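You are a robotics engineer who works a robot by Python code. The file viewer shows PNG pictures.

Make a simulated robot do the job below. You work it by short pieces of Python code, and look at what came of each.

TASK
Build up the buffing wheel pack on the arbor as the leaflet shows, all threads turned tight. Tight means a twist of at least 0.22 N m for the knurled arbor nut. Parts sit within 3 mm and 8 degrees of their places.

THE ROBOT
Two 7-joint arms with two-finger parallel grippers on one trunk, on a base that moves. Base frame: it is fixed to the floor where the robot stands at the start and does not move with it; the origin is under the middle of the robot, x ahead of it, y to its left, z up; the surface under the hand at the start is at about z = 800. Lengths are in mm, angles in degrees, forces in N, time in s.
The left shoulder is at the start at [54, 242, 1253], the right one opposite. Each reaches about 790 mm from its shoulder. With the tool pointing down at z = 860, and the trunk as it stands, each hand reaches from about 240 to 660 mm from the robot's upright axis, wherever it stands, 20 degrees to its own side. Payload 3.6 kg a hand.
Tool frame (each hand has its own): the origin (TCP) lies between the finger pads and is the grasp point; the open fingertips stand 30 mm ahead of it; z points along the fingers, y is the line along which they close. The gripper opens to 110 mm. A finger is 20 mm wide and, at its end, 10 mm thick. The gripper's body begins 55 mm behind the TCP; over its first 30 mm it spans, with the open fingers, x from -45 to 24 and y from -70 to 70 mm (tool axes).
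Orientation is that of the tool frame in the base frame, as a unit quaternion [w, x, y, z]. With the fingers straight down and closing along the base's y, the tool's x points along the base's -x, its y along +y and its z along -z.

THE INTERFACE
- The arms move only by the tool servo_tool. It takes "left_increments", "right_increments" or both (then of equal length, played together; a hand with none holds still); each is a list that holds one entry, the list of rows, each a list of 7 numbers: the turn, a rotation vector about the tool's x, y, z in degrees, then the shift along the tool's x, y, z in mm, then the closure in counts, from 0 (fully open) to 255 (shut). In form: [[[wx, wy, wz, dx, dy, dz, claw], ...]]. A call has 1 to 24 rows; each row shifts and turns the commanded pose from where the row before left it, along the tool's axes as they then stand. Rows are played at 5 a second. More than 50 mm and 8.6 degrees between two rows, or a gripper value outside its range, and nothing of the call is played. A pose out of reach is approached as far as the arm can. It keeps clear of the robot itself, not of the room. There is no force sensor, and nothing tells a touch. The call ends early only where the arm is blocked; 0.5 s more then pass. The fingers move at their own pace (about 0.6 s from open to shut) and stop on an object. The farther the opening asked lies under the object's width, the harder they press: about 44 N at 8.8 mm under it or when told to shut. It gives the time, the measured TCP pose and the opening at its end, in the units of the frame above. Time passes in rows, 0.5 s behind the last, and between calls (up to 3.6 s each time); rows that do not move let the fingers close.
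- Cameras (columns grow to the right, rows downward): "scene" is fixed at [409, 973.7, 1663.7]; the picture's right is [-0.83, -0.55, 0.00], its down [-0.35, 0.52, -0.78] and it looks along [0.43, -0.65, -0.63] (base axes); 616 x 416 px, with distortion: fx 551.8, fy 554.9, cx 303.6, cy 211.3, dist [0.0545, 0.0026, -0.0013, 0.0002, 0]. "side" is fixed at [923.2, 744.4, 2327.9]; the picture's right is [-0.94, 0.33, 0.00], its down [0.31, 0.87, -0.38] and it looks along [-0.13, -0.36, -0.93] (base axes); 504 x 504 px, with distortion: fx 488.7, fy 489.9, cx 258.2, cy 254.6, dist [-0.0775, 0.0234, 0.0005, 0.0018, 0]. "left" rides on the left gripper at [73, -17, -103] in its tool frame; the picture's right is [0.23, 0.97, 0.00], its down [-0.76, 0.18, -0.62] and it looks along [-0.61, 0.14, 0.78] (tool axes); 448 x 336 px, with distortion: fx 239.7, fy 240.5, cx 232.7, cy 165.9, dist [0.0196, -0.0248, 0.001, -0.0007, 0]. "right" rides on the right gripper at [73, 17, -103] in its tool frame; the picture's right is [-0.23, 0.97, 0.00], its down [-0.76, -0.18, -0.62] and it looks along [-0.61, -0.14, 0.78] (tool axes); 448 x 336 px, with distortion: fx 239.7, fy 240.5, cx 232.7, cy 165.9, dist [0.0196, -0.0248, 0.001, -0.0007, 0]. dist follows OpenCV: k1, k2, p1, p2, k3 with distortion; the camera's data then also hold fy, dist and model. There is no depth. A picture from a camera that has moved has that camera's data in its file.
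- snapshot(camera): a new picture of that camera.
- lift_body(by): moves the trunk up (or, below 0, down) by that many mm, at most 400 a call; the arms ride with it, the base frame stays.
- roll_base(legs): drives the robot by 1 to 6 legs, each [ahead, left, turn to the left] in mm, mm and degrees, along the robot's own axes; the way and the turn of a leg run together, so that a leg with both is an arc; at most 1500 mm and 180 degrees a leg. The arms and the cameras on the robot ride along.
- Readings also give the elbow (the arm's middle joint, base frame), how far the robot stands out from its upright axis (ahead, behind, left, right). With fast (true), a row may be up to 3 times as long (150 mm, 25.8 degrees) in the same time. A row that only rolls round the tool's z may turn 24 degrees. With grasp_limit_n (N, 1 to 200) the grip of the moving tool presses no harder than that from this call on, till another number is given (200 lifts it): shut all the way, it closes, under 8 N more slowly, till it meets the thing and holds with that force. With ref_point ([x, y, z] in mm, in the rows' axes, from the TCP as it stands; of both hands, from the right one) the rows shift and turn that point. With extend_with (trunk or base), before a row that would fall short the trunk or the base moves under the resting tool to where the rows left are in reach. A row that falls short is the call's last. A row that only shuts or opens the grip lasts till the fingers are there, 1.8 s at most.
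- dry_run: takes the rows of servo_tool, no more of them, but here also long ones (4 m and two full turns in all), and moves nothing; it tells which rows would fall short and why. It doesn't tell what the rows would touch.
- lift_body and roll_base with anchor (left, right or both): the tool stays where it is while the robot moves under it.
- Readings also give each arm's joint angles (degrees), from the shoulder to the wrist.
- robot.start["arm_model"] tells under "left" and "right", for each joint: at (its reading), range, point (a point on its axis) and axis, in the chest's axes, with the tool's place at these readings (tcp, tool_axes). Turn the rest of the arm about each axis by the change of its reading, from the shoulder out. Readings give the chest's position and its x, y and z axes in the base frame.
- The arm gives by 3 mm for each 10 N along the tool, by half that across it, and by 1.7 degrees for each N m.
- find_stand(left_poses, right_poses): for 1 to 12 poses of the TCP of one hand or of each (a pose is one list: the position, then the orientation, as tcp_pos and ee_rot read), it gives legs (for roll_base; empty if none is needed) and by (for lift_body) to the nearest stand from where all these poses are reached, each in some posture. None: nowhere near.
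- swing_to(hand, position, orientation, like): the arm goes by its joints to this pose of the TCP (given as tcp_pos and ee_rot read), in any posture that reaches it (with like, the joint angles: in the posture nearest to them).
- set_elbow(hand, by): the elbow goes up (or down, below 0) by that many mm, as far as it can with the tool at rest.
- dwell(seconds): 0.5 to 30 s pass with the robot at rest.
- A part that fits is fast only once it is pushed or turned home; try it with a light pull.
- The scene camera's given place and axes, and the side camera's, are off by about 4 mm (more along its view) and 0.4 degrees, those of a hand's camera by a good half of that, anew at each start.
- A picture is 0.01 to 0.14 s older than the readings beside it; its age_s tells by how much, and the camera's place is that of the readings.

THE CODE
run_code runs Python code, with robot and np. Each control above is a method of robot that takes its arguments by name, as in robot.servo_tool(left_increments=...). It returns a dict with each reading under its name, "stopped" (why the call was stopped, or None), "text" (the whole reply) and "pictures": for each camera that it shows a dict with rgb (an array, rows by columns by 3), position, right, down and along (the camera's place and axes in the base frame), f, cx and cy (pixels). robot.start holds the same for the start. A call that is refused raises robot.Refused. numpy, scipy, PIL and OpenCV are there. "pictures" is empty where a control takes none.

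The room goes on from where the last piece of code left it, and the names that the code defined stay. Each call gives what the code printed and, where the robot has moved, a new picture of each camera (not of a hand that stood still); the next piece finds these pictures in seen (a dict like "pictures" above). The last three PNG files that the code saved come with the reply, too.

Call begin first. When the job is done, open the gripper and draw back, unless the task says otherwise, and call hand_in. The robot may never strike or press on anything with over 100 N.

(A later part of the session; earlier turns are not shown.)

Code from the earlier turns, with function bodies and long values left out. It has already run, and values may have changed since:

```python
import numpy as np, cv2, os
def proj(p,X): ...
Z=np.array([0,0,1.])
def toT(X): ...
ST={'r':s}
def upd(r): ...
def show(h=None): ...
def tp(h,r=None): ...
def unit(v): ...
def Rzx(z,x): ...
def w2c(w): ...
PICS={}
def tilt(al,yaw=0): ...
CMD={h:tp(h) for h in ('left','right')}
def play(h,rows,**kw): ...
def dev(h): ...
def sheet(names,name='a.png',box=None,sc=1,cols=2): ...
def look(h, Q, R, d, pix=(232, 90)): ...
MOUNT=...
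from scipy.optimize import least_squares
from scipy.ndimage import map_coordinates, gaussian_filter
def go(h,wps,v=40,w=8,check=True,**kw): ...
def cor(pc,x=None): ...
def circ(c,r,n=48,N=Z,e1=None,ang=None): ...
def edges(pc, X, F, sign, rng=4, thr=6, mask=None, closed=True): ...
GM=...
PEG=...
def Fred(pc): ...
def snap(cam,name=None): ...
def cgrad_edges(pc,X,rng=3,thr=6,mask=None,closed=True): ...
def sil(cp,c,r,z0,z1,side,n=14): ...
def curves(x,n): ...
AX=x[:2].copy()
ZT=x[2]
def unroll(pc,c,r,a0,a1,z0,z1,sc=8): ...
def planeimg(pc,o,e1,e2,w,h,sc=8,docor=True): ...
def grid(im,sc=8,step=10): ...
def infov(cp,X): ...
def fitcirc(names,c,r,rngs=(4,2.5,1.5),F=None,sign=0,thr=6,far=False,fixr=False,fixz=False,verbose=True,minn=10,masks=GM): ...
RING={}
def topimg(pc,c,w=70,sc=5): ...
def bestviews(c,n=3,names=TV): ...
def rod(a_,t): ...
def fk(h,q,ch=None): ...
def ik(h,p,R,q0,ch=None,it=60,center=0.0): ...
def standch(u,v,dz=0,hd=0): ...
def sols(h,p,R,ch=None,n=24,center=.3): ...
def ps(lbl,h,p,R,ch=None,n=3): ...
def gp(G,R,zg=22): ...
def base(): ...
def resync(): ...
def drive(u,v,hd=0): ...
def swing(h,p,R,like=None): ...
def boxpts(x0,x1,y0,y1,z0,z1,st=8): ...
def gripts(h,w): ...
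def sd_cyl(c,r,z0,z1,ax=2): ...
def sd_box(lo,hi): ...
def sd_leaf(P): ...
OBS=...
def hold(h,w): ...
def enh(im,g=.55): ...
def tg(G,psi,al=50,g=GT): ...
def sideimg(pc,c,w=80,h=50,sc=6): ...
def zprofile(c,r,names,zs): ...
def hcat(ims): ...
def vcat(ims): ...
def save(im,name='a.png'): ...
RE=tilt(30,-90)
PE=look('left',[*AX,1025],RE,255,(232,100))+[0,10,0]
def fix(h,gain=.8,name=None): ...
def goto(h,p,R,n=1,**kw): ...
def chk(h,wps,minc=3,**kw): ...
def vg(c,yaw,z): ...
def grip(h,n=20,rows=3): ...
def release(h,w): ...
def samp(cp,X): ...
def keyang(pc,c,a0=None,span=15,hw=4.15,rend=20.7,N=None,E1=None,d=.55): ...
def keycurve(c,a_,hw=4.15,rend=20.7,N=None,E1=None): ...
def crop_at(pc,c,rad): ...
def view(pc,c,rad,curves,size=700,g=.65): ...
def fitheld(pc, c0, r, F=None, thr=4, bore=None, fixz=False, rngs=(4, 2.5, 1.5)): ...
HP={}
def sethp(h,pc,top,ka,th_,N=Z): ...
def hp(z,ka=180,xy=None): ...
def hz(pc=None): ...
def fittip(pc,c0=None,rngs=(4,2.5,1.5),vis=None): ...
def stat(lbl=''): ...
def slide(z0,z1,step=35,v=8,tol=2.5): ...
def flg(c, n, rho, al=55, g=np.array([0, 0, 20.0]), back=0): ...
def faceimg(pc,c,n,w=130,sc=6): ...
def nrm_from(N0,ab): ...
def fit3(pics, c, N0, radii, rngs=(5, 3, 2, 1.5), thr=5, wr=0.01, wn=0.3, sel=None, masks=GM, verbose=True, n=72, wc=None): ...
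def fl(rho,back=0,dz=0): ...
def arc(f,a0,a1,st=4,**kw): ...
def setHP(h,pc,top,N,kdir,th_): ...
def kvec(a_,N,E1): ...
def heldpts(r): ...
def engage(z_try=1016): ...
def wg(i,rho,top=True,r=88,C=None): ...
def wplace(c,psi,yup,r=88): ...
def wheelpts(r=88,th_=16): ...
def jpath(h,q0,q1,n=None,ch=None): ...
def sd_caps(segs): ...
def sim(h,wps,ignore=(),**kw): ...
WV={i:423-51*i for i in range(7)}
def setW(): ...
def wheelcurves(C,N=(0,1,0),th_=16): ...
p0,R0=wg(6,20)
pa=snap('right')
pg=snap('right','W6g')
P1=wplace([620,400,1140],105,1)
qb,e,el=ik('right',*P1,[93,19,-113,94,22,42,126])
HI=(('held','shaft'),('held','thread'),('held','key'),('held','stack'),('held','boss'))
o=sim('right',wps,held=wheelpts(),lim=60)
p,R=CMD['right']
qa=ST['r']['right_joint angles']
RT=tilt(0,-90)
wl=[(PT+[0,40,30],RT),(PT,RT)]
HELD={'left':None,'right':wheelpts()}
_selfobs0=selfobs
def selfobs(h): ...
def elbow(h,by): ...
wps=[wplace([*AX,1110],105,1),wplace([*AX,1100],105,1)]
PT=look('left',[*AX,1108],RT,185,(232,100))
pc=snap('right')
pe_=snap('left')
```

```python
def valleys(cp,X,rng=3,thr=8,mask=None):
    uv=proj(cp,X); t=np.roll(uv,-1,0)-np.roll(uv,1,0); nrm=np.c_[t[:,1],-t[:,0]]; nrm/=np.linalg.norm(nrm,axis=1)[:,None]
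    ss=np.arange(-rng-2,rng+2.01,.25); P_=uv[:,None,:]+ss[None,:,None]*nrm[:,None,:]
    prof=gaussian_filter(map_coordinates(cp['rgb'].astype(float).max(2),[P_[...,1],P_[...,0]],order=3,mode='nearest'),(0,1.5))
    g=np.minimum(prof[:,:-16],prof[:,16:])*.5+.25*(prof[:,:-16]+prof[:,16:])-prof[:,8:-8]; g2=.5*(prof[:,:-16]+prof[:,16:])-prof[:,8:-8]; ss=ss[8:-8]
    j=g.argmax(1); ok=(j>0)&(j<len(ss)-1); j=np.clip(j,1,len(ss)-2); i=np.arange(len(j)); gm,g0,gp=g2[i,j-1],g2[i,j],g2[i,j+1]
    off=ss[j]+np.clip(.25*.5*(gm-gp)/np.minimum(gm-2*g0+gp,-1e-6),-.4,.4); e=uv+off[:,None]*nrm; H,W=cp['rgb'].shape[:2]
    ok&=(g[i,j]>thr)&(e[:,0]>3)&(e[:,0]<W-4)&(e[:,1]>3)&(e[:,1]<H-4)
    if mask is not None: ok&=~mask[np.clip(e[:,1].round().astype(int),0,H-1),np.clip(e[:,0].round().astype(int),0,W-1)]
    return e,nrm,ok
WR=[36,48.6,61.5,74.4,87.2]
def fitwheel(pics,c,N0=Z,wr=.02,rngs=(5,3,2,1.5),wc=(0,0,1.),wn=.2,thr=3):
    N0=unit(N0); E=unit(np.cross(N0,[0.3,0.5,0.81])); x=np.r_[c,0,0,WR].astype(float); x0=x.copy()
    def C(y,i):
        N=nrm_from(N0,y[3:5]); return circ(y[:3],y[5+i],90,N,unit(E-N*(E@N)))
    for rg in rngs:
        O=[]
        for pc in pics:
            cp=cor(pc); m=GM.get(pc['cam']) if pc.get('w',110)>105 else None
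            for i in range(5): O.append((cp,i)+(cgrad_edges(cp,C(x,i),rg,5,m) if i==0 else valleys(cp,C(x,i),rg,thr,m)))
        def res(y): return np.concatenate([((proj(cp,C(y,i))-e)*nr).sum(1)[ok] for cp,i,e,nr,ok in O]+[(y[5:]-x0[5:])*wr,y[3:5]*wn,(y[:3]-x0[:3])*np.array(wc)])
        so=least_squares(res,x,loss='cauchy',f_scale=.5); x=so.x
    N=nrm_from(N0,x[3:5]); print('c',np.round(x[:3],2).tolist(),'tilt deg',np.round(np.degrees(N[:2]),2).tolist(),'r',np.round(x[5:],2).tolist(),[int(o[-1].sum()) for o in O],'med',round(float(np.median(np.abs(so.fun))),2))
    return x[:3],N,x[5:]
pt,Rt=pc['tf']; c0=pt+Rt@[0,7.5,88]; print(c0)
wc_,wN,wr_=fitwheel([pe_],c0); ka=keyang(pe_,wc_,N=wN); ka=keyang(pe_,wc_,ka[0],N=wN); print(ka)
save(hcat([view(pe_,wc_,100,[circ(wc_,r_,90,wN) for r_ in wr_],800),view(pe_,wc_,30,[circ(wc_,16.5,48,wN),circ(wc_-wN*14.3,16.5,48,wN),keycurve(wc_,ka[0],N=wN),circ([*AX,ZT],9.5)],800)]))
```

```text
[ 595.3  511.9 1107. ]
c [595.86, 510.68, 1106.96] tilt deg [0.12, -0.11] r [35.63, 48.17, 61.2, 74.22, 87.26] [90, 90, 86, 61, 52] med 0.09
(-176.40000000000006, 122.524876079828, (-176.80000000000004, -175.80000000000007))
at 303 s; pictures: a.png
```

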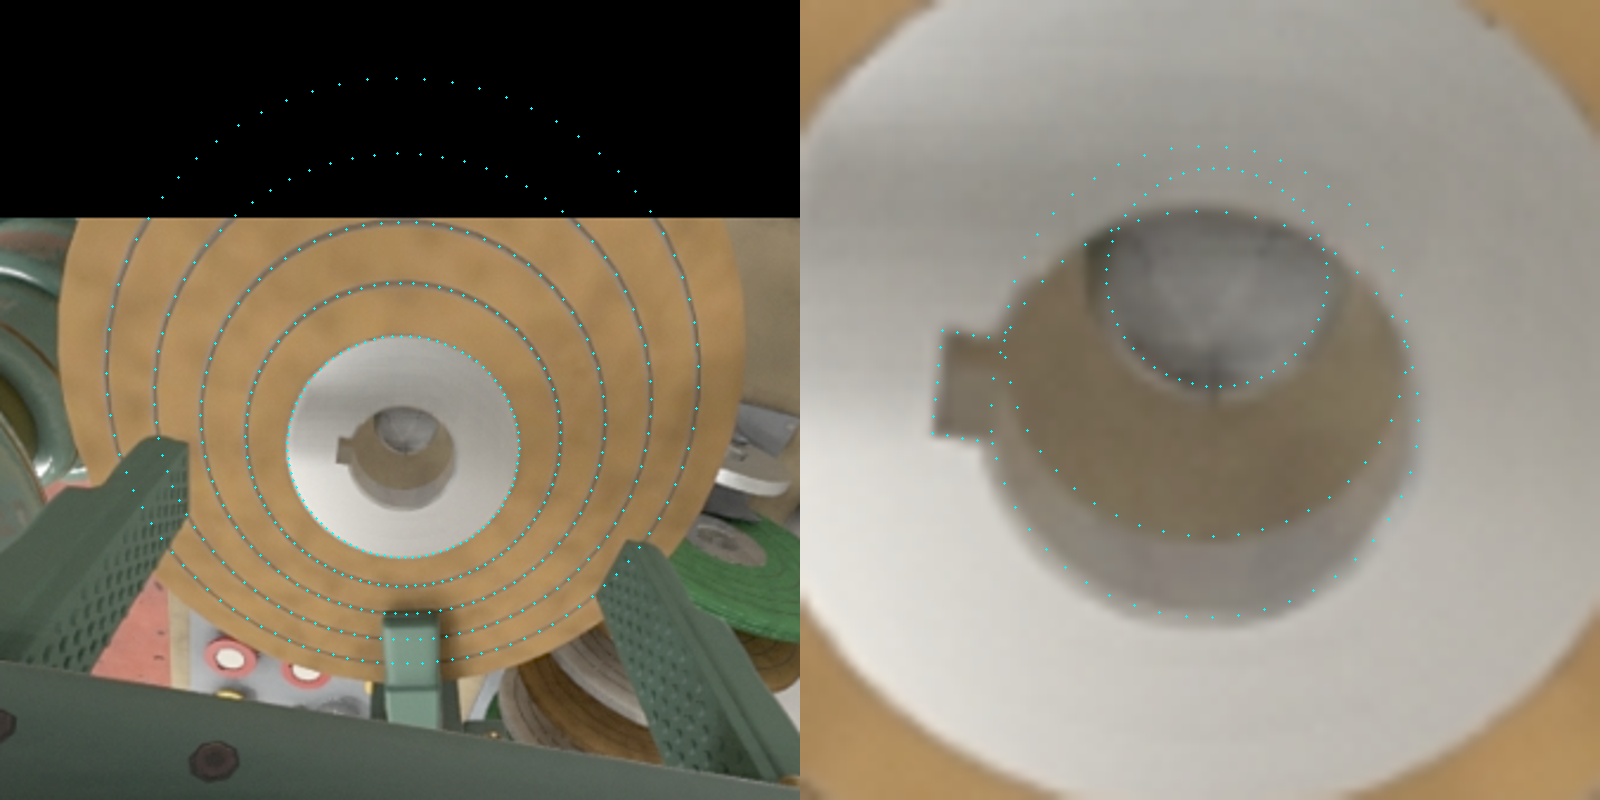

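```python
def hubfit(pe_,c,N,r=35.6):
    c2,N2,r2=fit3([pe_],c,N,[(r,0,0)],rngs=(2,1.5),wr=.01,wn=100,wc=np.array([0,0,10.]),verbose=False); return c2
hc=hubfit(pe_,wc_,wN); ka=keyang(pe_,hc,183,N=wN); print(hc-wc_,ka)
TH=15.
setHP('right',pc,(wc_+c0)/2+[0,.2,0],Z,kvec(ka[0],Z,np.array([1.,0,0])),TH)
def wheelstate(z=None):
    pe_=snap('left'); pc=snap(HP['h']); c0=hz(pc)+[0,0,HP['th']]
    c,N,r_=fitwheel([pe_],c0,wr=30,wc=(0,0,0),rngs=(4,2,1.5)); return pe_,c,N
WR=[35.63,48.17,61.2,74.22,87.26]
go('right',[hp(1090)]*2); chk('right',[hp(880)],ignore=HI)
print(engage()); pe_,c,N=wheelstate(); print('underside',c[2]-TH)
save(view(pe_,c,40,[circ(c,35.6,48,N),keycurve(c,180,N=N)],800))
```

```text
[-0.2 -0.2  0. ] (183.19999999999993, 121.1546272467327, (182.59999999999994, 183.59999999999994))
sim rows 9 err 0.0 margin 32 minJ6 34 q [  60    9 -107   60   -3   58  116] ['fing-stack:7.5@8', 'fore-b2:11.1@8', 'wj-b2:13.1@8', 'body-plate:23.3@8']
1040 cmd [ 596.4  511.9 1040. ] meas-cmd [-0.   1.9 -1.9] rot [0.05, 0.0, -0.22] w 13.9
1023 cmd [ 596.4  511.9 1023. ] meas-cmd [ 0.4 -0.6  0.2] rot [0.32, 0.36, -0.26] w 13.9
1016 cmd [ 596.4  511.9 1016. ] meas-cmd [ 0.6 -0.6  1.1] rot [0.25, 0.38, -0.35] w 13.9
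0.9257695846371234
c [596.12, 510.98, 1031.21] tilt deg [0.5, -0.41] r [35.63, 48.17, 61.2, 74.22, 87.26] [90, 90, 73, 64, 61] med 0.08
underside 1016.2117209132439
at 308 s; pictures: scene, right, side, a.png
```

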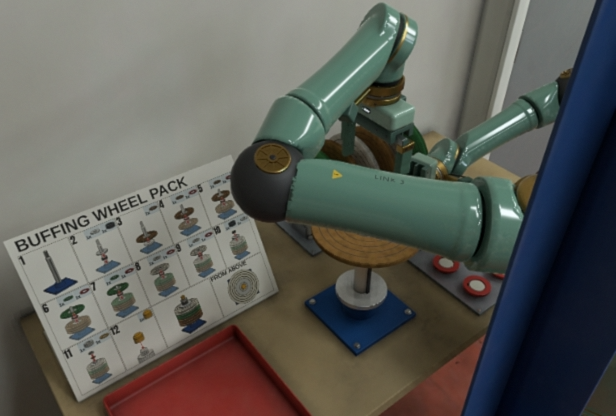

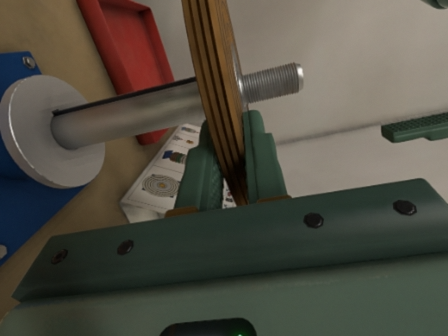

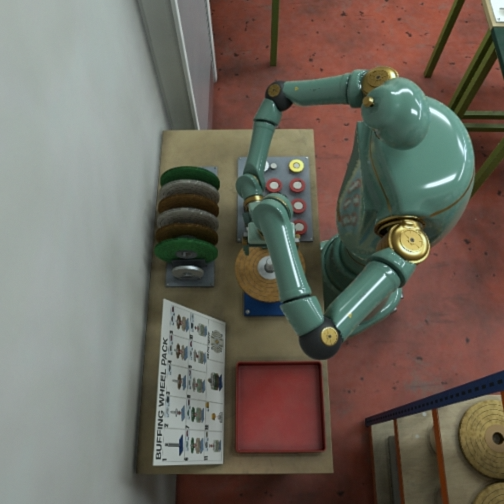

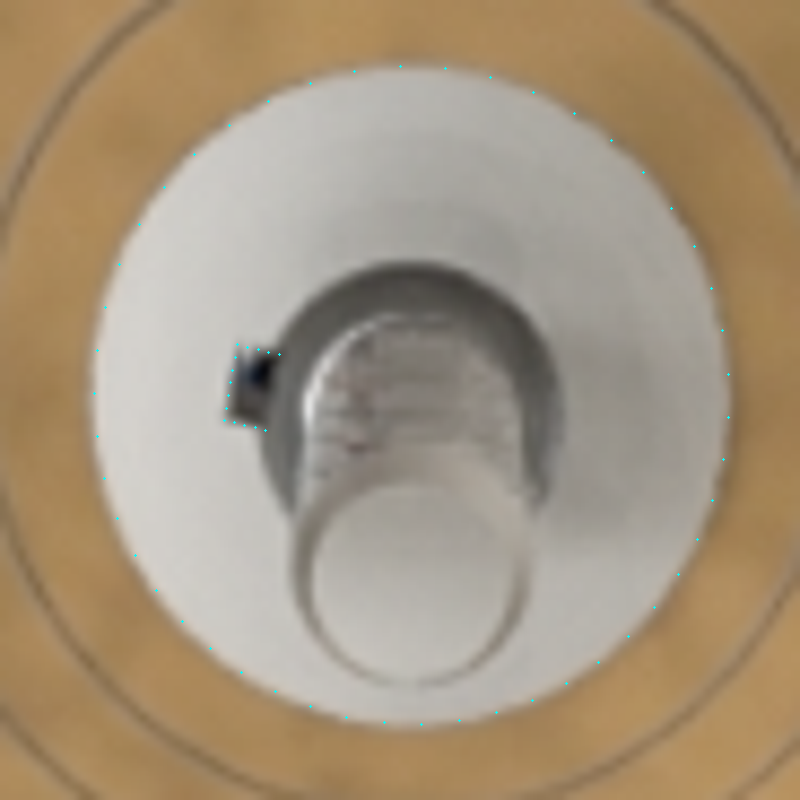

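```python
slide(1016,1009,v=2); slide(1009,885,tol=3)
o=sim('right',[hp(874)],ignore=HI); print(ST['r']['right_joint angles'])
go('right',[hp(874)]*2,v=3); stat('874')
play('right',[[0,0,0,0,0,0,w2c(w_)] for w_ in (18,22,26,30,30)]); print(ST['r']['right_width'])
p,R=CMD['right']; OBS['stack']=sd_cyl(AX,100,871,886); OBS['flange']=sd_cyl(AX,50,800,871)
wps=[(p-R[:,2]*55+[0,0,2],R),(p-R[:,2]*70+[0,0,100],R)]; sim('right',wps); go('right',wps,v=15)
pe_=snap('left'); c,N,r_=fitwheel([pe_],[*AX,886],wr=30,wc=(0,0,0),rngs=(3,2,1.5))
```

```text
1009 cmd [ 596.4  511.9 1009. ] meas-cmd [0.9 0.4 1.3] rot [0.19, 0.47, -0.19] w 13.9
974 cmd [596.4 511.9 974. ] meas-cmd [ 0.  -0.6  1.4] rot [0.29, 0.33, -0.26] w 13.9
939 cmd [596.4 511.9 939. ] meas-cmd [0.5 0.1 0.3] rot [0.28, 0.33, -0.32] w 13.9
904 cmd [596.4 511.9 904. ] meas-cmd [0.6 0.1 1.7] rot [0.26, 0.17, -0.46] w 13.9
885 cmd [596.4 511.9 885. ] meas-cmd [-0.4 -0.1  1.7] rot [0.18, 0.21, -0.23] w 13.9
sim rows 1 err 0.0 margin 31 minJ6 59 q [  58    8 -107   58   -5   59  116] ['fore-b2:5.2@0', 'wj-b2:7.2@0', 'fing-stack:7.5@0', 'body-plate:17.3@0', 'wrist-b2:19.2@0', 'body-table:21.3@0', 'fore-plate:23.3@0']
[59.9, 9.9, -106.5, 62.2, -2.9, 56.3, 116.7]
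874 cmd [596.4 511.9 874. ] meas-cmd [0.6 0.2 1.6] rot [0.17, 0.3, -0.34] w 13.9
30.1
sim rows 7 err 0.0 margin 34 minJ6 51 q [  70   27 -105   85   -3   51  126] ['fing-stack:3.2@1', 'fore-b2:4.6@0', 'wj-b2:6.6@0', 'body-plate:18.0@0', 'wrist-b2:18.6@0', 'body-r1:19.5@1', 'fore-c:21.3@2', 'body-table:22.0@0', 'wj-c:23.3@2']
c [595.74, 510.95, 882.44] tilt deg [0.23, -0.32] r [35.63, 48.17, 61.2, 74.22, 87.26] [81, 60, 58, 53, 55] med 0.07
at 320 s; pictures: scene, right, side
```

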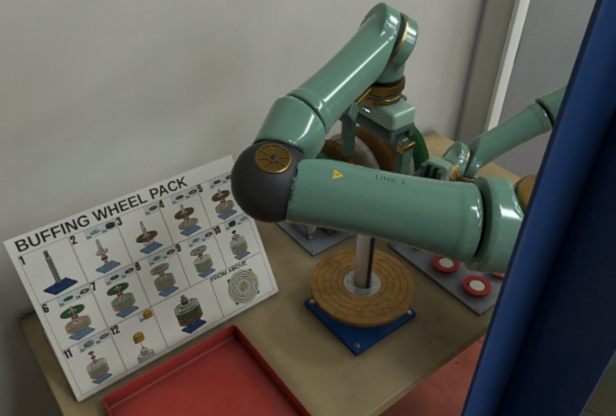

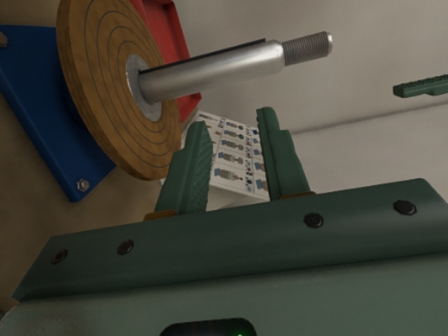

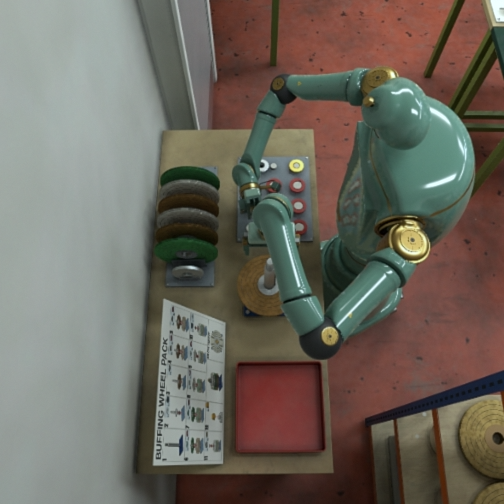

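```python
HELD['right']=None
pc=snap('right'); c,N,r_=fitwheel([pe_,pc],[*AX,885],wr=.01,wc=(0,0,0),rngs=(3,2,1.5))
KW={}
for k_ in PEG:
    a_=[keyang(PICS[nm],RING[k_][:3],keyang(PICS[nm],RING[k_][:3])[0])[0] for nm in bestviews(RING[k_],4)]; KW[k_]=float(np.median(a_)); print(k_,np.round(a_,1))
KW['b2']=-58.6
QR=[93,20,-88,100,-95,49,-30]
def qto(h,P,like,center=.05):
    q,e,el=ik(h,*P,like,center=center,it=30); q,e,el=ik(h,*P,q); assert e<1,e; return q
p,R=CMD['right']
w0=[(p+[0,-60,110],R)]; o=sim('right',w0)
Pn=tg([600,220,1050],90); qn=qto('right',Pn,QR); print(qn)
wps=w0+jpath('right',o['q'],qn); sim('right',wps)
gR=np.array([-4,0,24.])
for k_ in PEG:
    c=RING[k_]; D=(180-KW[k_]+180)%360-180; print(k_,round(D),end=' ')
    sim('right',[vg(c,270-D/2,900),vg(c,270-D/2,841.5),vg(c,270,841.5),vg(c,270+D/2,841.5),vg(c,270+D/2,900),tg(c[:3]+[0,0,70],90,g=gR),tg([c[0],c[1],819.5],90,g=gR),tg([c[0],c[1],1100],90,g=gR),tg([*AX,1100],90,g=gR),tg([*AX,900],90,g=gR)],start=Pn,q0=qn,w=66,ignore=(k_,'plate','other',('fing','table')),lim=14)
```

```text
c [596.14, 511.1, 884.21] tilt deg [0.18, -0.07] r [35.64, 47.83, 60.71, 73.69, 86.71] [81, 62, 57, 53, 55, 74, 70, 75, 76, 56] med 0.23
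r1 [-22.8 -26.2 -26.4 -26. ]
r2 [52.  51.6 51.2 51.8]
r3 [66.8 68.4 70.2 67.2]
r4 [143.2 147.4 147.  144. ]
r5 [161.8 162.4 159.8 161.4]
r6 [-120.6 -120.4 -121.  -121.8]
sim rows 6 err 0.0 margin 38 minJ6 48 q [  86   41 -108  103    1   49  134] []
[ 81.9  60.8 -87.8 126.3 -86.   49.2 -50.4]
sim rows 45 err 0.0 margin 18 minJ6 48 q [ 75  60 -80 126 -90  53 -50] []
r1 -154 sim rows 83 err 0.1 margin 9 minJ6 2 q [  76    3 -107   88 -119   26   -4] ['fing-stack:5.5@82', 'fing-r3:9.9@14', 'fing-r2:10.8@22', 'fing-key:13.5@77']
r2 128 sim rows 78 err 43.8 margin 0 minJ6 25 q [  65    5  -95   88 -125   38  -17] ['body-torso:0.3@33', 'fing-stack:5.5@77', 'fing-r1:10.8@23', 'fing-r4:12.1@12', 'fing-key:13.5@72']
r3 112 sim rows 78 err 0.0 margin 10 minJ6 31 q [  69    5  -99   88 -122   34  -13] ['fing-stack:5.5@77', 'fing-r4:10.9@22', 'fing-b2:13.0@22', 'fing-key:13.5@72']
r4 35 sim rows 64 err 53.7 margin 0 minJ6 14 q [  69    4  -99   88 -122   33  -12] ['fing-stack:5.5@63', 'fing-r3:10.9@11', 'fing-key:13.5@58']
r5 18 sim rows 64 err 0.0 margin 12 minJ6 34 q [  68    5  -98   88 -123   34  -13] ['fing-stack:5.5@63', 'body-n:6.4@27', 'fing-r6:11.0@10', 'fing-key:13.5@58']
r6 -59 sim rows 71 err 21.3 margin 0 minJ6 27 q [  67    5  -96   88 -124   36  -15] ['fing-stack:5.5@70', 'fing-r5:10.9@13', 'fing-key:13.5@65']
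at 320 s; pictures: none, as the robot has not moved
```

```python
chk('right',wps); go('right',wps,w=7); show('right')
go('left',[(PE+[40,40,90],RE)]); drive(165,290); 
PEs=PE+[0,35,10]; chk('left',[(PEs,RE)]); go('left',[(PEs,RE)])
def prerotate(k_,target=180,ymid=270):
    c=RING[k_]; D=(target-KW[k_]+180)%360-180; zg=841.8 if k_[0]=='r' else 843; wo=2*c[3]+12
    a_=vg(c,ymid-D/2,885); wps=[vg(c,ymid,960)+(w2c(wo),),vg(c,ymid-D/2,920),a_]
    o=chk('right',wps+[vg(c,ymid-D/2,zg),vg(c,ymid,zg),vg(c,ymid+D/2,zg)],ignore=(k_,),minc=2.5); assert o['err']<2
    go('right',wps); goto('right',*a_); go('right',[vg(c,ymid-D/2,zg)]*2,v=12)
    w=grip('right',15); assert abs(w-2*c[3])<3
    go('right',[vg(c,ymid-D/2,zg+.7),vg(c,ymid,zg+.7),vg(c,ymid+D/2,zg+.7),vg(c,ymid+D/2,zg)],w=8); print(dev('right'))
    release('right',wo); go('right',[vg(c,ymid+D/2,890)],v=15); KW[k_]=target; return ymid+D/2
def ringlook(k_,psi=90,al=50,yfrom=None):
    c=RING[k_]; wps=([vg(c,270,900)] if yfrom is not None else [])+[tg(c[:3]+[0,0,65],psi,al,g=gR)+(w2c(2*c[3]+12),),tg(c[:3]+[0,0,32],psi,al,g=gR)]
    o=chk('right',wps); go('right',wps); goto('right',*wps[-1]); pc=snap('right')
    x=fitcirc([pc],c[:3],c[3],F=Fred if k_[0]=='r' else None,sign=-1,far=1,fixr=True,fixz=True,masks=None,thr=5); ka=keyang(pc,x,KW[k_]); print('ring off',np.round(x[:2]-c[:2],1),'key',ka)
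    return pc,x,ka
y=prerotate('r1'); pc,x,ka=ringlook('r1',yfrom=y)
save(view(pc,x,40,[circ(x[:3],28),keycurve(x,ka[0])],800))
```

```text
sim rows 45 err 0.0 margin 18 minJ6 48 q [ 75  60 -80 126 -90  53 -50] []
right T [ 600.   205.1 1066.2] x [0.004, 0.642, 0.767] z [-0.007, 0.767, -0.642] w 30.1 J [80.3, 60.2, -85.5, 125.9, -86.5, 50.9, -50.5] elb [ 458.5 -189.7 1205.3]
base [228.7 304.8] -19.4 chest [ 262.6  306.7 1253.4] t 328.9 stopped None
base [166.6 292.2  -0.1] None
sim rows 4 err 0.0 margin 41 minJ6 105 q [ 88  75 -73 100 -96 105  83] []
sim rows 41 err 0.0 margin 18 minJ6 54 q [  73   11 -103   87 -137   86   44] ['fing-plate:3.8@20', 'fing-table:7.8@20', 'fing-r3:8.9@40', 'fing-r2:9.9@28']
grip width 55.0 dev (array([ 0.1, -0.5,  1.5]), [0.12, -0.11, -0.28])
(array([-0.4,  1.1,  1.9]), [0.47, 0.02, -0.17])
open 68.4
sim rows 19 err 0.0 margin 32 minJ6 35 q [ 61  37 -92  97 -92  35 -60] ['fing-r1:24.3@18']
[571.15, 283.36, 821.85, 27.99] 1 35 0.14
ring off [-0.9 -1.1] key (178.79999999999995, 34.2350614005017, (178.19999999999996, 179.39999999999995))
at 353 s; pictures: scene, right, left, side, a.png
```

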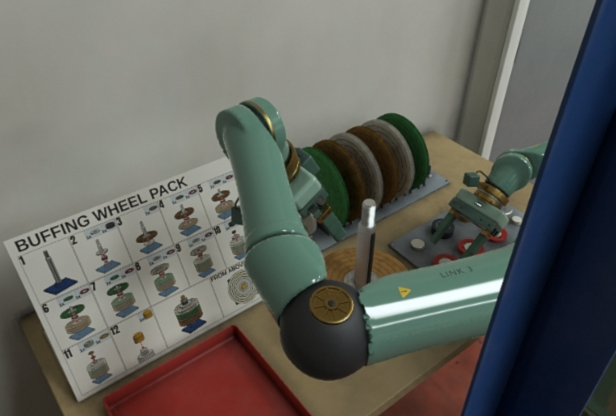

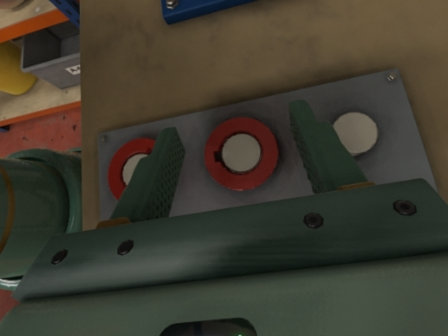

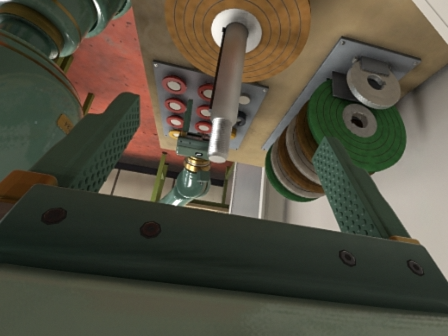

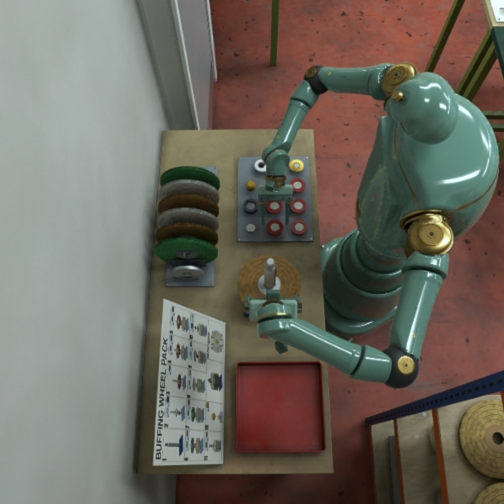

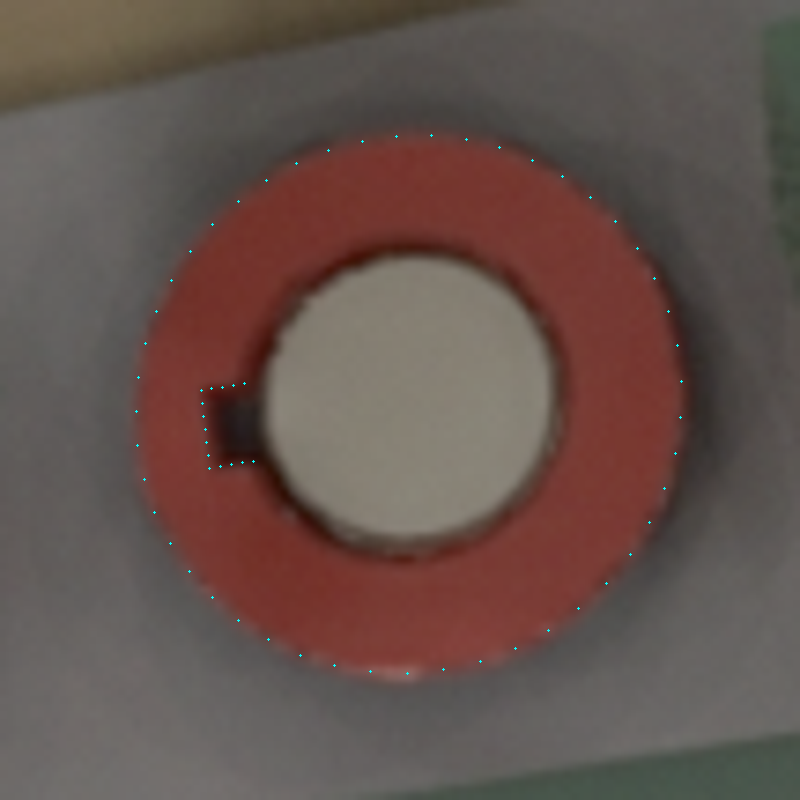

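```python
def ringpick(k_,x,psi=90,al=50,zG=819.5,g=None,th_=5,F=Fred,force=25):
    g=gR if g is None else g; c=RING[k_]; G=np.r_[(x[:2]+c[:2])/2,zG]
    wps=[tg(G+[0,0,10],psi,al,g=g),tg(G,psi,al,g=g)]; chk('right',wps,ignore=(k_,),minc=2); go('right',wps+[wps[-1]],v=12)
    w=grip('right',force); assert abs(w-2*c[3])<3,w
    go('right',[tg(G+[0,0,20],psi,al,g=g)],v=6); go('right',[tg(G+[0,0,110],psi,al,g=g)]*2,v=30); OBS.pop(k_)
    pc=snap('right'); pt,Rt=pc['tf']; c0=pt+Rt@g+[0,0,c[2]-zG-.3]
    x,n_,m_=fitheld(pc,c0,c[3],F=F,bore=16.6); ka=keyang(pc,x+[0,0,.3],KW[k_]); print('in hand',np.round(x-c0,1),n_,round(m_,2),ka,ST['r']['right_width'])
    setHP('right',pc,x+[0,0,.3],Z,kvec(ka[0],Z,np.array([1.,0,0])),th_)
    return view(pc,x,38,[circ(x,c[3]),circ(x,16.6),keycurve(x,ka[0])],700)
def ringhover(r=28):
    q=hz(); wps=[hp(1105,xy=[q[0],min(q[1],330)]),hp(1105),hp(1090)]
    chk('right',wps,held=heldpts(r)); go('right',wps); goto('right',*hp(1088))
    return ringstate(r)
def ringstate(r=28,rad=45):
    pc=snap('right'); pe_=snap('left'); top=hz(pc)+[0,0,HP['th']-.4]; print('model top',top)
    f3,N3,fr=fit3([pc,pe_],top,Z,[(r,1,0)],wr=20,wn=.1,rngs=(3,2,1.5),sel=lambda p_,X,i:(np.abs((X-top)@pc['tf'][1][:,1])<r*.9)&~hidden(p_,X))
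    print('tilt',np.round(np.degrees(N3[:2]),1),'underside',round(f3[2]+.4-HP['th'],1))
    return view(pe_,top,rad,[circ(f3,r,48,N3),circ([*AX,1028],16)],700),f3,N3
def hidden(pc,X):
    o=cor(pc)['position']; t=np.linspace(0.03,1,60)[None,:,None]; P=(X[:,None]+(o-X)[:,None]*t).reshape(-1,3)
    return (np.minimum(OBS['shaft'](P),OBS['thread'](P)).reshape(len(X),-1)<1.5).any(1)
i1=ringpick('r1',x); i2,f3,N3=ringhover(); save(hcat([i1,i2]))
```

```text
sim rows 2 err 0.0 margin 52 minJ6 36 q [ 55  34 -89  90 -90  36 -68] ['fing-plate:3.0@1', 'fing-table:7.0@1', 'fing-r2:10.5@1', 'body-r3:17.1@1']
grip width 54.8 dev (array([0.7, 1.7, 1.7]), [0.05, -0.01, 0.08])
in hand [-0.1 -2.1 -1.8] 81 0.13 (179.39999999999995, 23.99121757279408, (184.59999999999994, 180.19999999999993)) 54.8
sim rows 19 err 0.0 margin 24 minJ6 44 q [  89    1  -85   84 -101   52  -26] ['held-thread:10.1@18', 'fing-thread:17.0@18']
model top [ 598.5  512.6 1092.8]
c [598.61, 512.63, 1093.57] N [0.001, 0.022, 1.0] r [28.0] [32, 26] med 0.08
tilt [0.  1.3] underside 1089.0
at 362 s; pictures: scene, right, side, a.png
```

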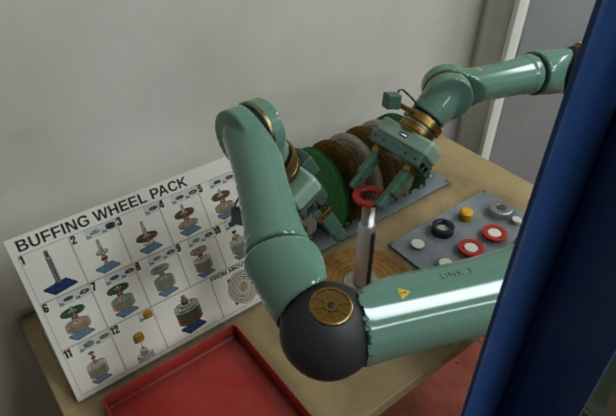

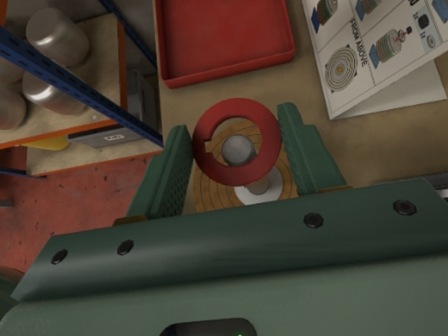

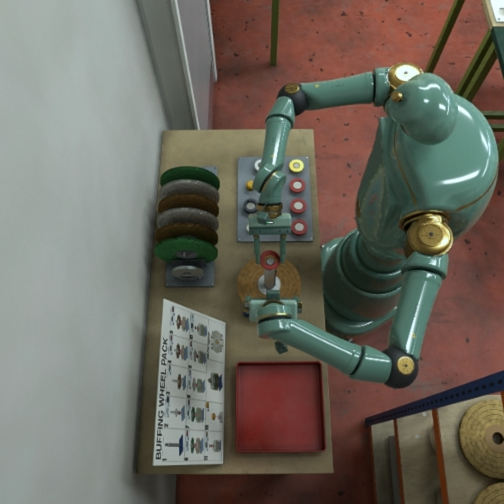

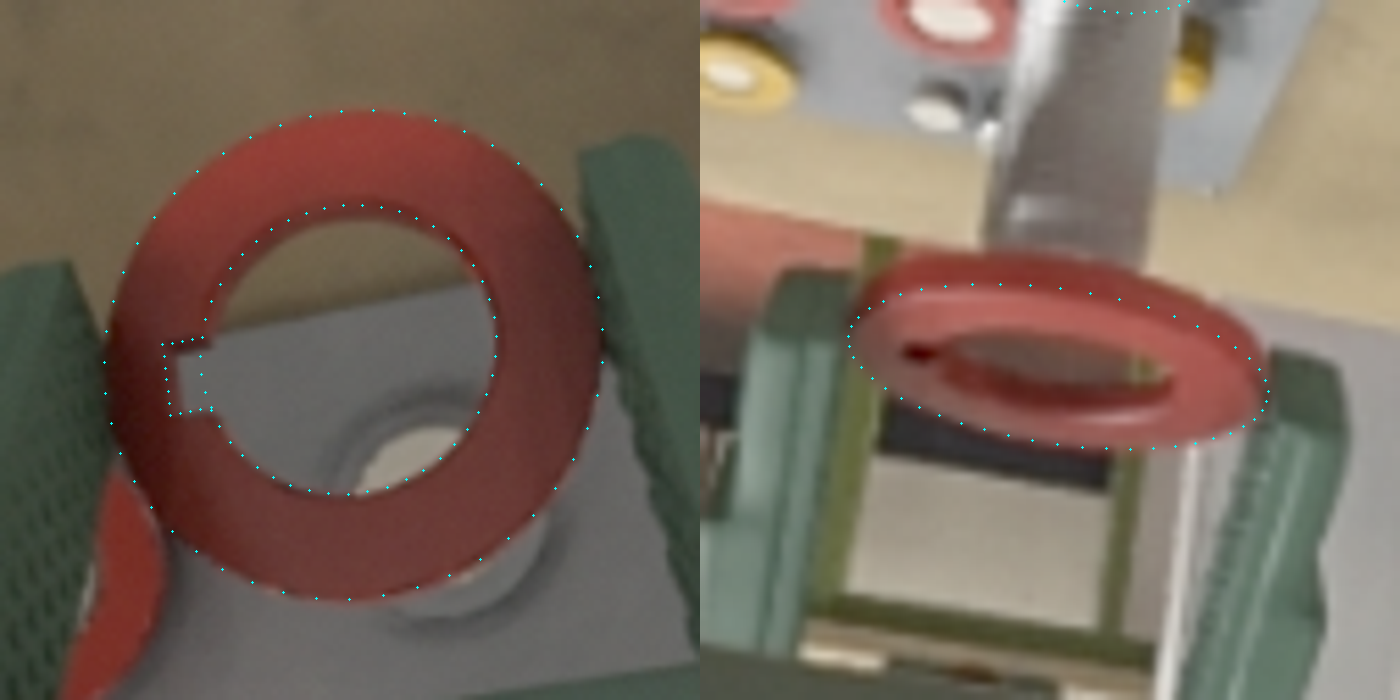

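```python
def engage(z_try=1016,zh=1040):
    h=HP['h']; k_=HP.get('ka',180)
    go(h,[hp(zh+12,k_)]*2,v=12); fix(h,.6); go(h,[hp(zh,k_)]*3,v=12); fix(h,.5); go(h,[hp(zh,k_)]*2); stat('%d'%zh); fix(h,.3)
    go(h,[hp(1023,k_)]*2,v=4); pc,d0=stat('1023')
    go(h,[hp(z_try,k_)]*2,v=2); pc2,d1=stat('%d'%z_try); return d1[2]-d0[2]
print(engage()); i2,f3,N3=ringstate(); save(i2)
```

```text
1040 cmd [ 596.4  511.9 1040. ] meas-cmd [-0.5  0.3  0.5] rot [-0.38, -0.02, 0.03] w 54.8
1023 cmd [ 596.4  511.9 1023. ] meas-cmd [-0.3 -0.8 -0.7] rot [0.21, 0.03, 0.1] w 54.8
1016 cmd [ 596.4  511.9 1016. ] meas-cmd [-0.6 -0.7  0.1] rot [0.17, -0.01, 0.1] w 54.8
0.7529397523766193
model top [ 595.7  511.2 1020.7]
c [597.98, 509.12, 1024.04] N [0.157, -0.019, 0.987] r [28.0] [16, 12] med 0.19
tilt [ 9.  -1.1] underside 1019.4
at 368 s; pictures: scene, right, side, a.png
```

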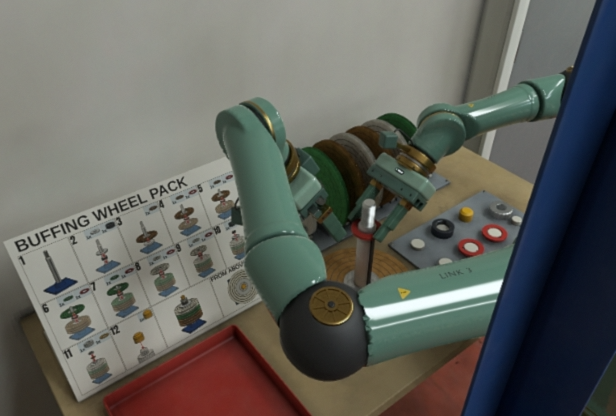

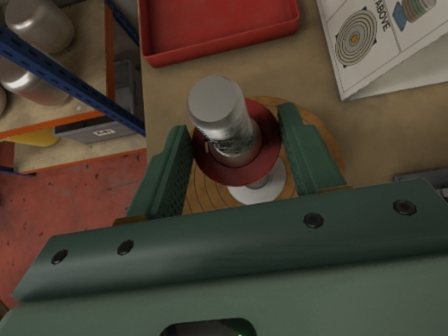

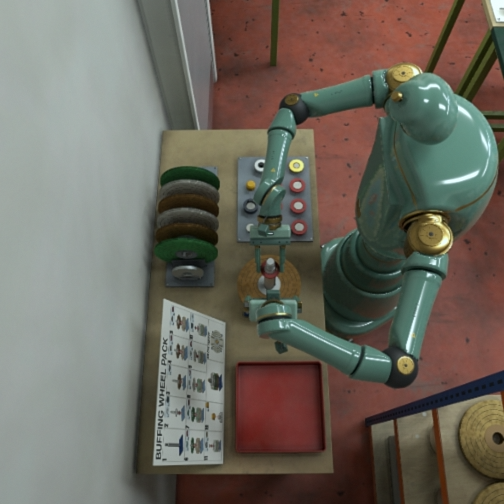

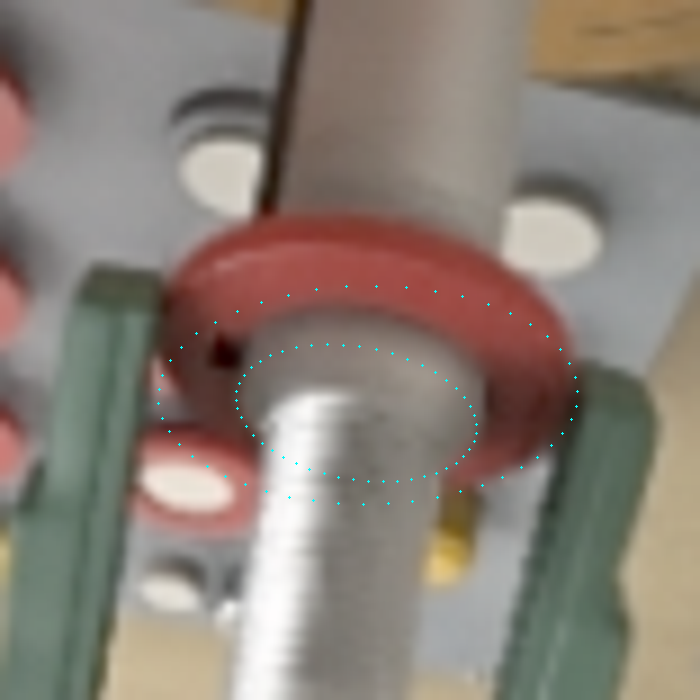

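```python
def ringcheck(r=28,F=Fred,rad=42):
    pc=snap('right'); pe_=snap('left'); top=hz(pc)+[0,0,HP['th']-.3]
    x,n_,m_=fitheld(pc,top,r,F=F,thr=6,rngs=(2.5,1.5)); print('shift in hand',np.round(x-top,1),n_,round(m_,2),'top',np.round(top,1))
    return hcat([view(pc,top,rad,[circ(top,r)],650),view(pe_,top,rad,[circ(top,r),circ(top-[0,0,HP['th']-.6],r)],650)]),x-top
i1,d=ringcheck()
if np.abs(d[:2]).max()<1:
    slide(1016,1011,v=2); i2,d=ringcheck(); save(vcat([i1,i2]))
else: save(i1)
```

```text
shift in hand [-1.5  1.3  0. ] 7 0.13 top [ 595.7  511.2 1020.8]
at 368 s; pictures: a.png
```

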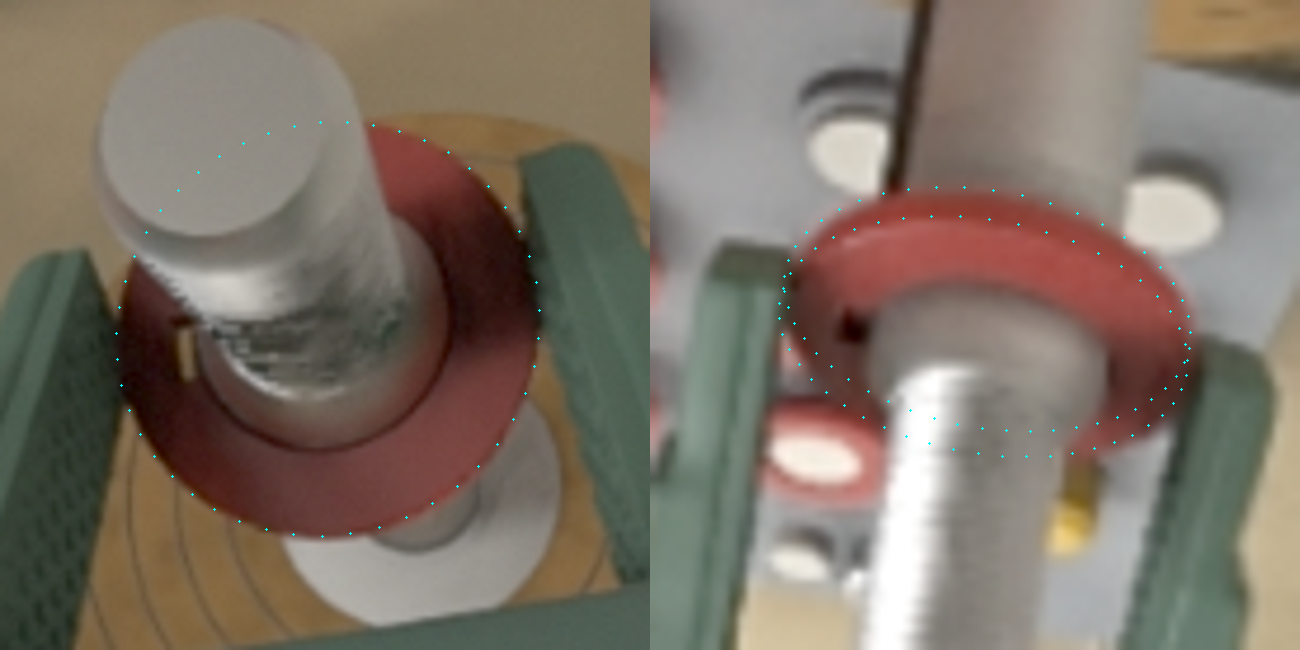

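```python
def Frg(pc):
    a_=pc['rgb'].astype(float)+6; return 100*(np.log(a_[...,0])-np.log(a_[...,1]))
def eyez(pe_,z0,r=28,F=Frg,sign=-1,rng=(6,3,2),far=False):
    cp=cor(pe_); z=z0; a0=np.arctan2(*(cp['position'][:2]-AX)[::-1]); 
    for rg in rng:
        X=circ([*AX,z],r,96); o=(X-[*AX,z])[:,:2]/r; m=o@[np.cos(a0),np.sin(a0)]; 
        e,nr,ok=edges(cp,X,F(pe_),sign,rg,4) if F else cgrad_edges(cp,X,rg,4)
        ok&=((m<-.3)&~hidden(pe_,X)) if far else (m>.6)
        so=least_squares(lambda y:((proj(cp,circ([*AX,y[0]],r,96))-e)*nr).sum(1)[ok],[z],loss='cauchy',f_scale=.5); z=so.x[0]
    return round(z-.4*(not far),1),int(ok.sum())
print(eyez(snap('left'),1016)); slide(1016,1011,v=2); zz=eyez(snap('left'),1011); print(zz)
assert abs(zz[0]-1011)<2
def ringdown(seat,z0=1011,gap=8,wo=68):
    chk('right',[hp(seat+gap)],minc=1.5); slide(z0,seat+gap,tol=3); release('right',wo)
    p,R=CMD['right']; wps=[(p+[0,0,4],R),(p-R[:,2]*70,R),(p-R[:,2]*70+[0,-120,90],R)]; chk('right',wps,minc=1.5); go('right',wps,v=20)
def lowlook(z):
    P=PEs+[0,25,min(0,z-1025+20)]; chk('left',[(PEs+[0,25,0],RE),(P,RE)]); go('left',[(PEs+[0,25,0],RE),(P,RE),(P,RE)]); return snap('left')
OBS['stack']=sd_cyl(AX,100,871,885.5)
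ringdown(885.5); pe_=lowlook(890); zz=eyez(pe_,886); zt=eyez(pe_,890,far=True); print(zz,zt)
c,N,r_=fitwheel([pe_],[*AX,885],wr=.01,wc=(5,5,0),rngs=(3,2,1.5))
save(view(pe_,[*AX,888],55,[circ([*AX,zz[0]+.4],28),circ([*AX,zt[0]],28),circ(c,35.6)],900))
```

```text
(np.float64(1017.4), 29)
1011 cmd [ 596.4  511.9 1011. ] meas-cmd [ 0.  -1.  -0.1] rot [0.19, 0.05, 0.08] w 54.8
(np.float64(1011.5), 29)
sim rows 5 err 0.0 margin 21 minJ6 38 q [  68   -2  -92   68 -100   38  -43] ['fing-stack:3.9@4', 'fing-key:7.7@0', 'fing-shaft:11.3@0', 'fing-thread:15.8@0', 'body-thread:18.4@3', 'fing-flange:18.4@4', 'body-shaft:22.7@4']
976 cmd [596.4 511.9 976. ] meas-cmd [ 0.2 -1.2 -0.1] rot [0.21, -0.02, 0.13] w 54.8
941 cmd [596.4 511.9 941. ] meas-cmd [-0.7 -0.1  0.1] rot [0.29, 0.1, 0.12] w 54.8
906 cmd [596.4 511.9 906. ] meas-cmd [-0.  -0.3 -1.1] rot [0.2, 0.06, 0.17] w 54.8
894 cmd [596.4 511.9 893.5] meas-cmd [-0.6 -0.6 -1.6] rot [0.19, 0.09, 0.12] w 54.8
open 67.7
sim rows 10 err 0.0 margin 21 minJ6 39 q [ 82  32 -87 105 -96  49 -39] ['fing-stack:7.9@0', 'fing-key:14.3@0', 'fing-shaft:17.9@0', 'body-thread:18.4@0', 'fing-flange:22.4@0', 'fing-thread:22.4@0', 'body-shaft:24.4@0']
sim rows 6 err 0.0 margin 46 minJ6 89 q [ 74  77 -77  96 -92  89  77] []
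(np.float64(886.3), 29) (np.float64(889.0), 16)
c [595.6, 511.88, 884.56] tilt deg [0.14, 0.1] r [35.58, 47.68, 60.64, 73.55, 86.49] [76, 74, 78, 76, 75] med 0.09
at 378 s; pictures: scene, right, left, side, a.png
```

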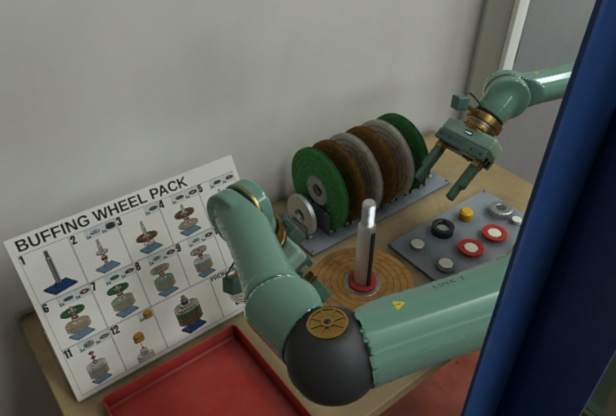

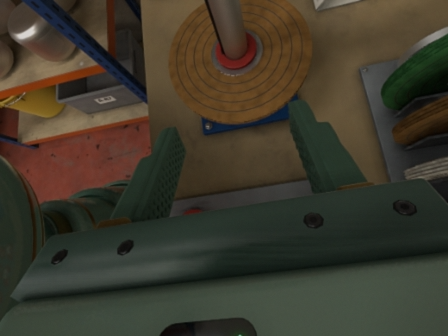

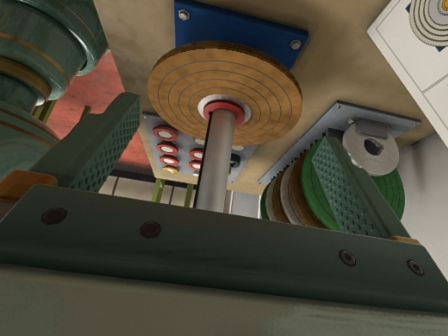

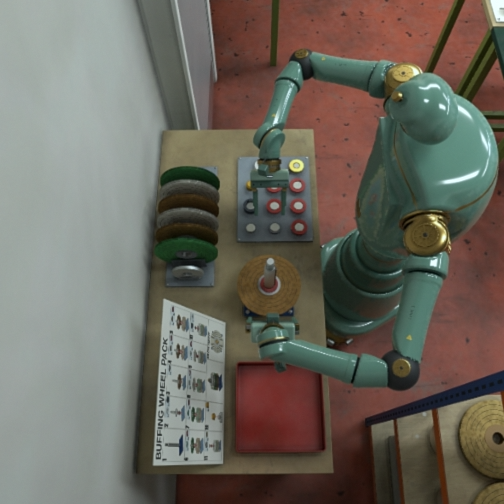

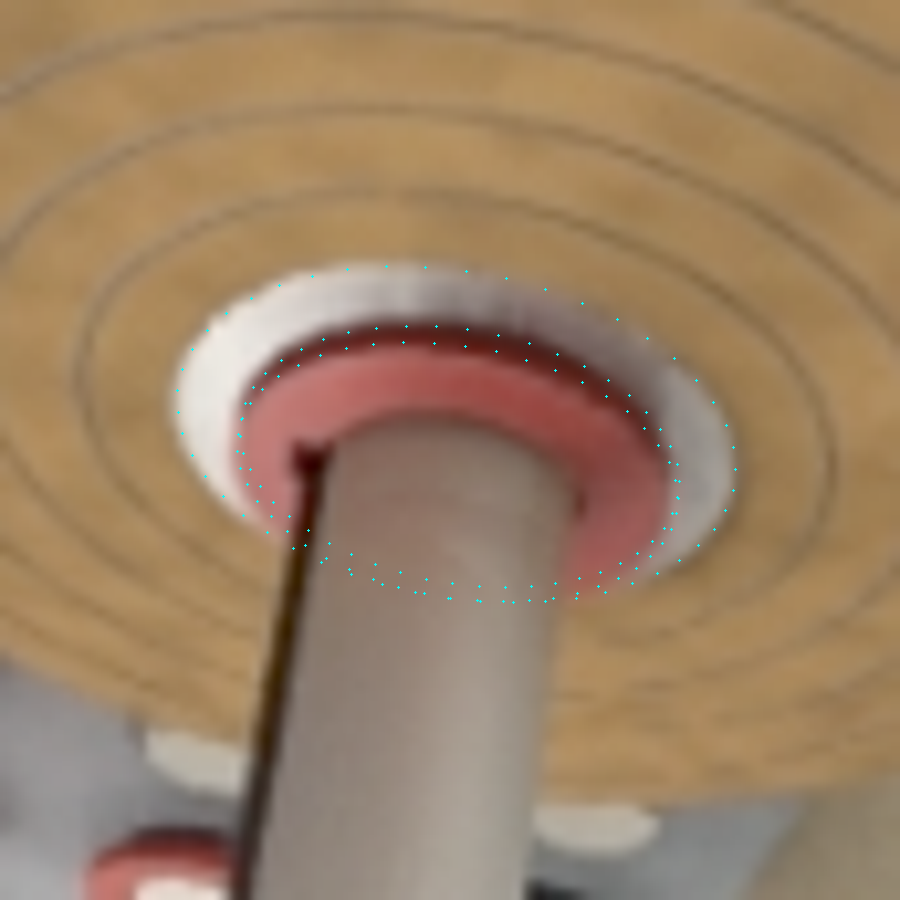

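```python
WR=[35.6,47.75,60.7,73.6,86.6]; OBS['ring']=sd_cyl(AX,28,880,890)
go('left',[(PEs+[0,25,0],RE),(PE+[-40,35,110],RE)]); go('right',[tg([580,200,1100],90)]); drive(228,305)
def lookat(h,Q,campos,yawhint,pix=(232,75)):
    # tool pose that puts the camera at campos with Q at pixel pix; yawhint: wanted tool y
    t,Rm=MOUNT[h]; v=Rm@unit([(pix[0]-232.7)/239.7,(pix[1]-165.9)/240.5,1]); d=unit(np.array(Q,float)-campos)
    A=Rzx(v,[0,1,0]); B=Rzx(d,yawhint); R=B@A.T; return (np.array(campos,float)-R@t,R)
def gapview(i,rho,dist=285,gr=15):
    C=np.array([858,WV[i]-7.5,908.]); r_=np.array([np.sin(np.radians(rho)),0,-np.cos(np.radians(rho))])
    return C,lookat('right',C,C-r_*dist+[0,-dist*np.tan(np.radians(gr)),0],[0,-1,0])
ims={}
first=True
for rho,order in ((20,(5,4,3,2,1)),(55,(1,2,3,4,5))):
    for i in order:
        C,P=gapview(i,rho); wps=([((680,170,1130),tilt(-20,225),0)] if first else [])+[P,P]; first=False
        chk('right',wps,minc=8,verbose=False); go('right',wps); pc=snap('right','gap%d_%d'%(i,rho))
        ims[i,rho]=grid(enh(planeimg(pc,C,[1,0,0],Z,80,80,4.5),.5),4.5)
save(vcat([hcat([ims[i,rho] for i in (1,2,3,4,5)]) for rho in (20,55)])); show('right')
```

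```text
base [232.1 303.5  -0.1] None
Traceback (most recent call last):
  File "code72", line 16, in <module>
    chk('right',wps,minc=8,verbose=False); go('right',wps); pc=snap('right','gap%d_%d'%(i,rho))
                                           ~~^^^^^^^^^^^^^
  File "code15", line 11, in go
    if 'would fall short' in t: raise Short(t)
                                ^^^^^^^^^^^^^^
Short: right hand would fall short: row 3, 4, 5 (row 3: joint 3, 5 at its end (1 is at the shoulder); short by 11.0 mm and 4.0 degrees; another posture of the arm reaches the last pose; with extend_with the robot looks for a place from which the rows are in reach)
at 391 s; pictures: scene, right, left, side
```

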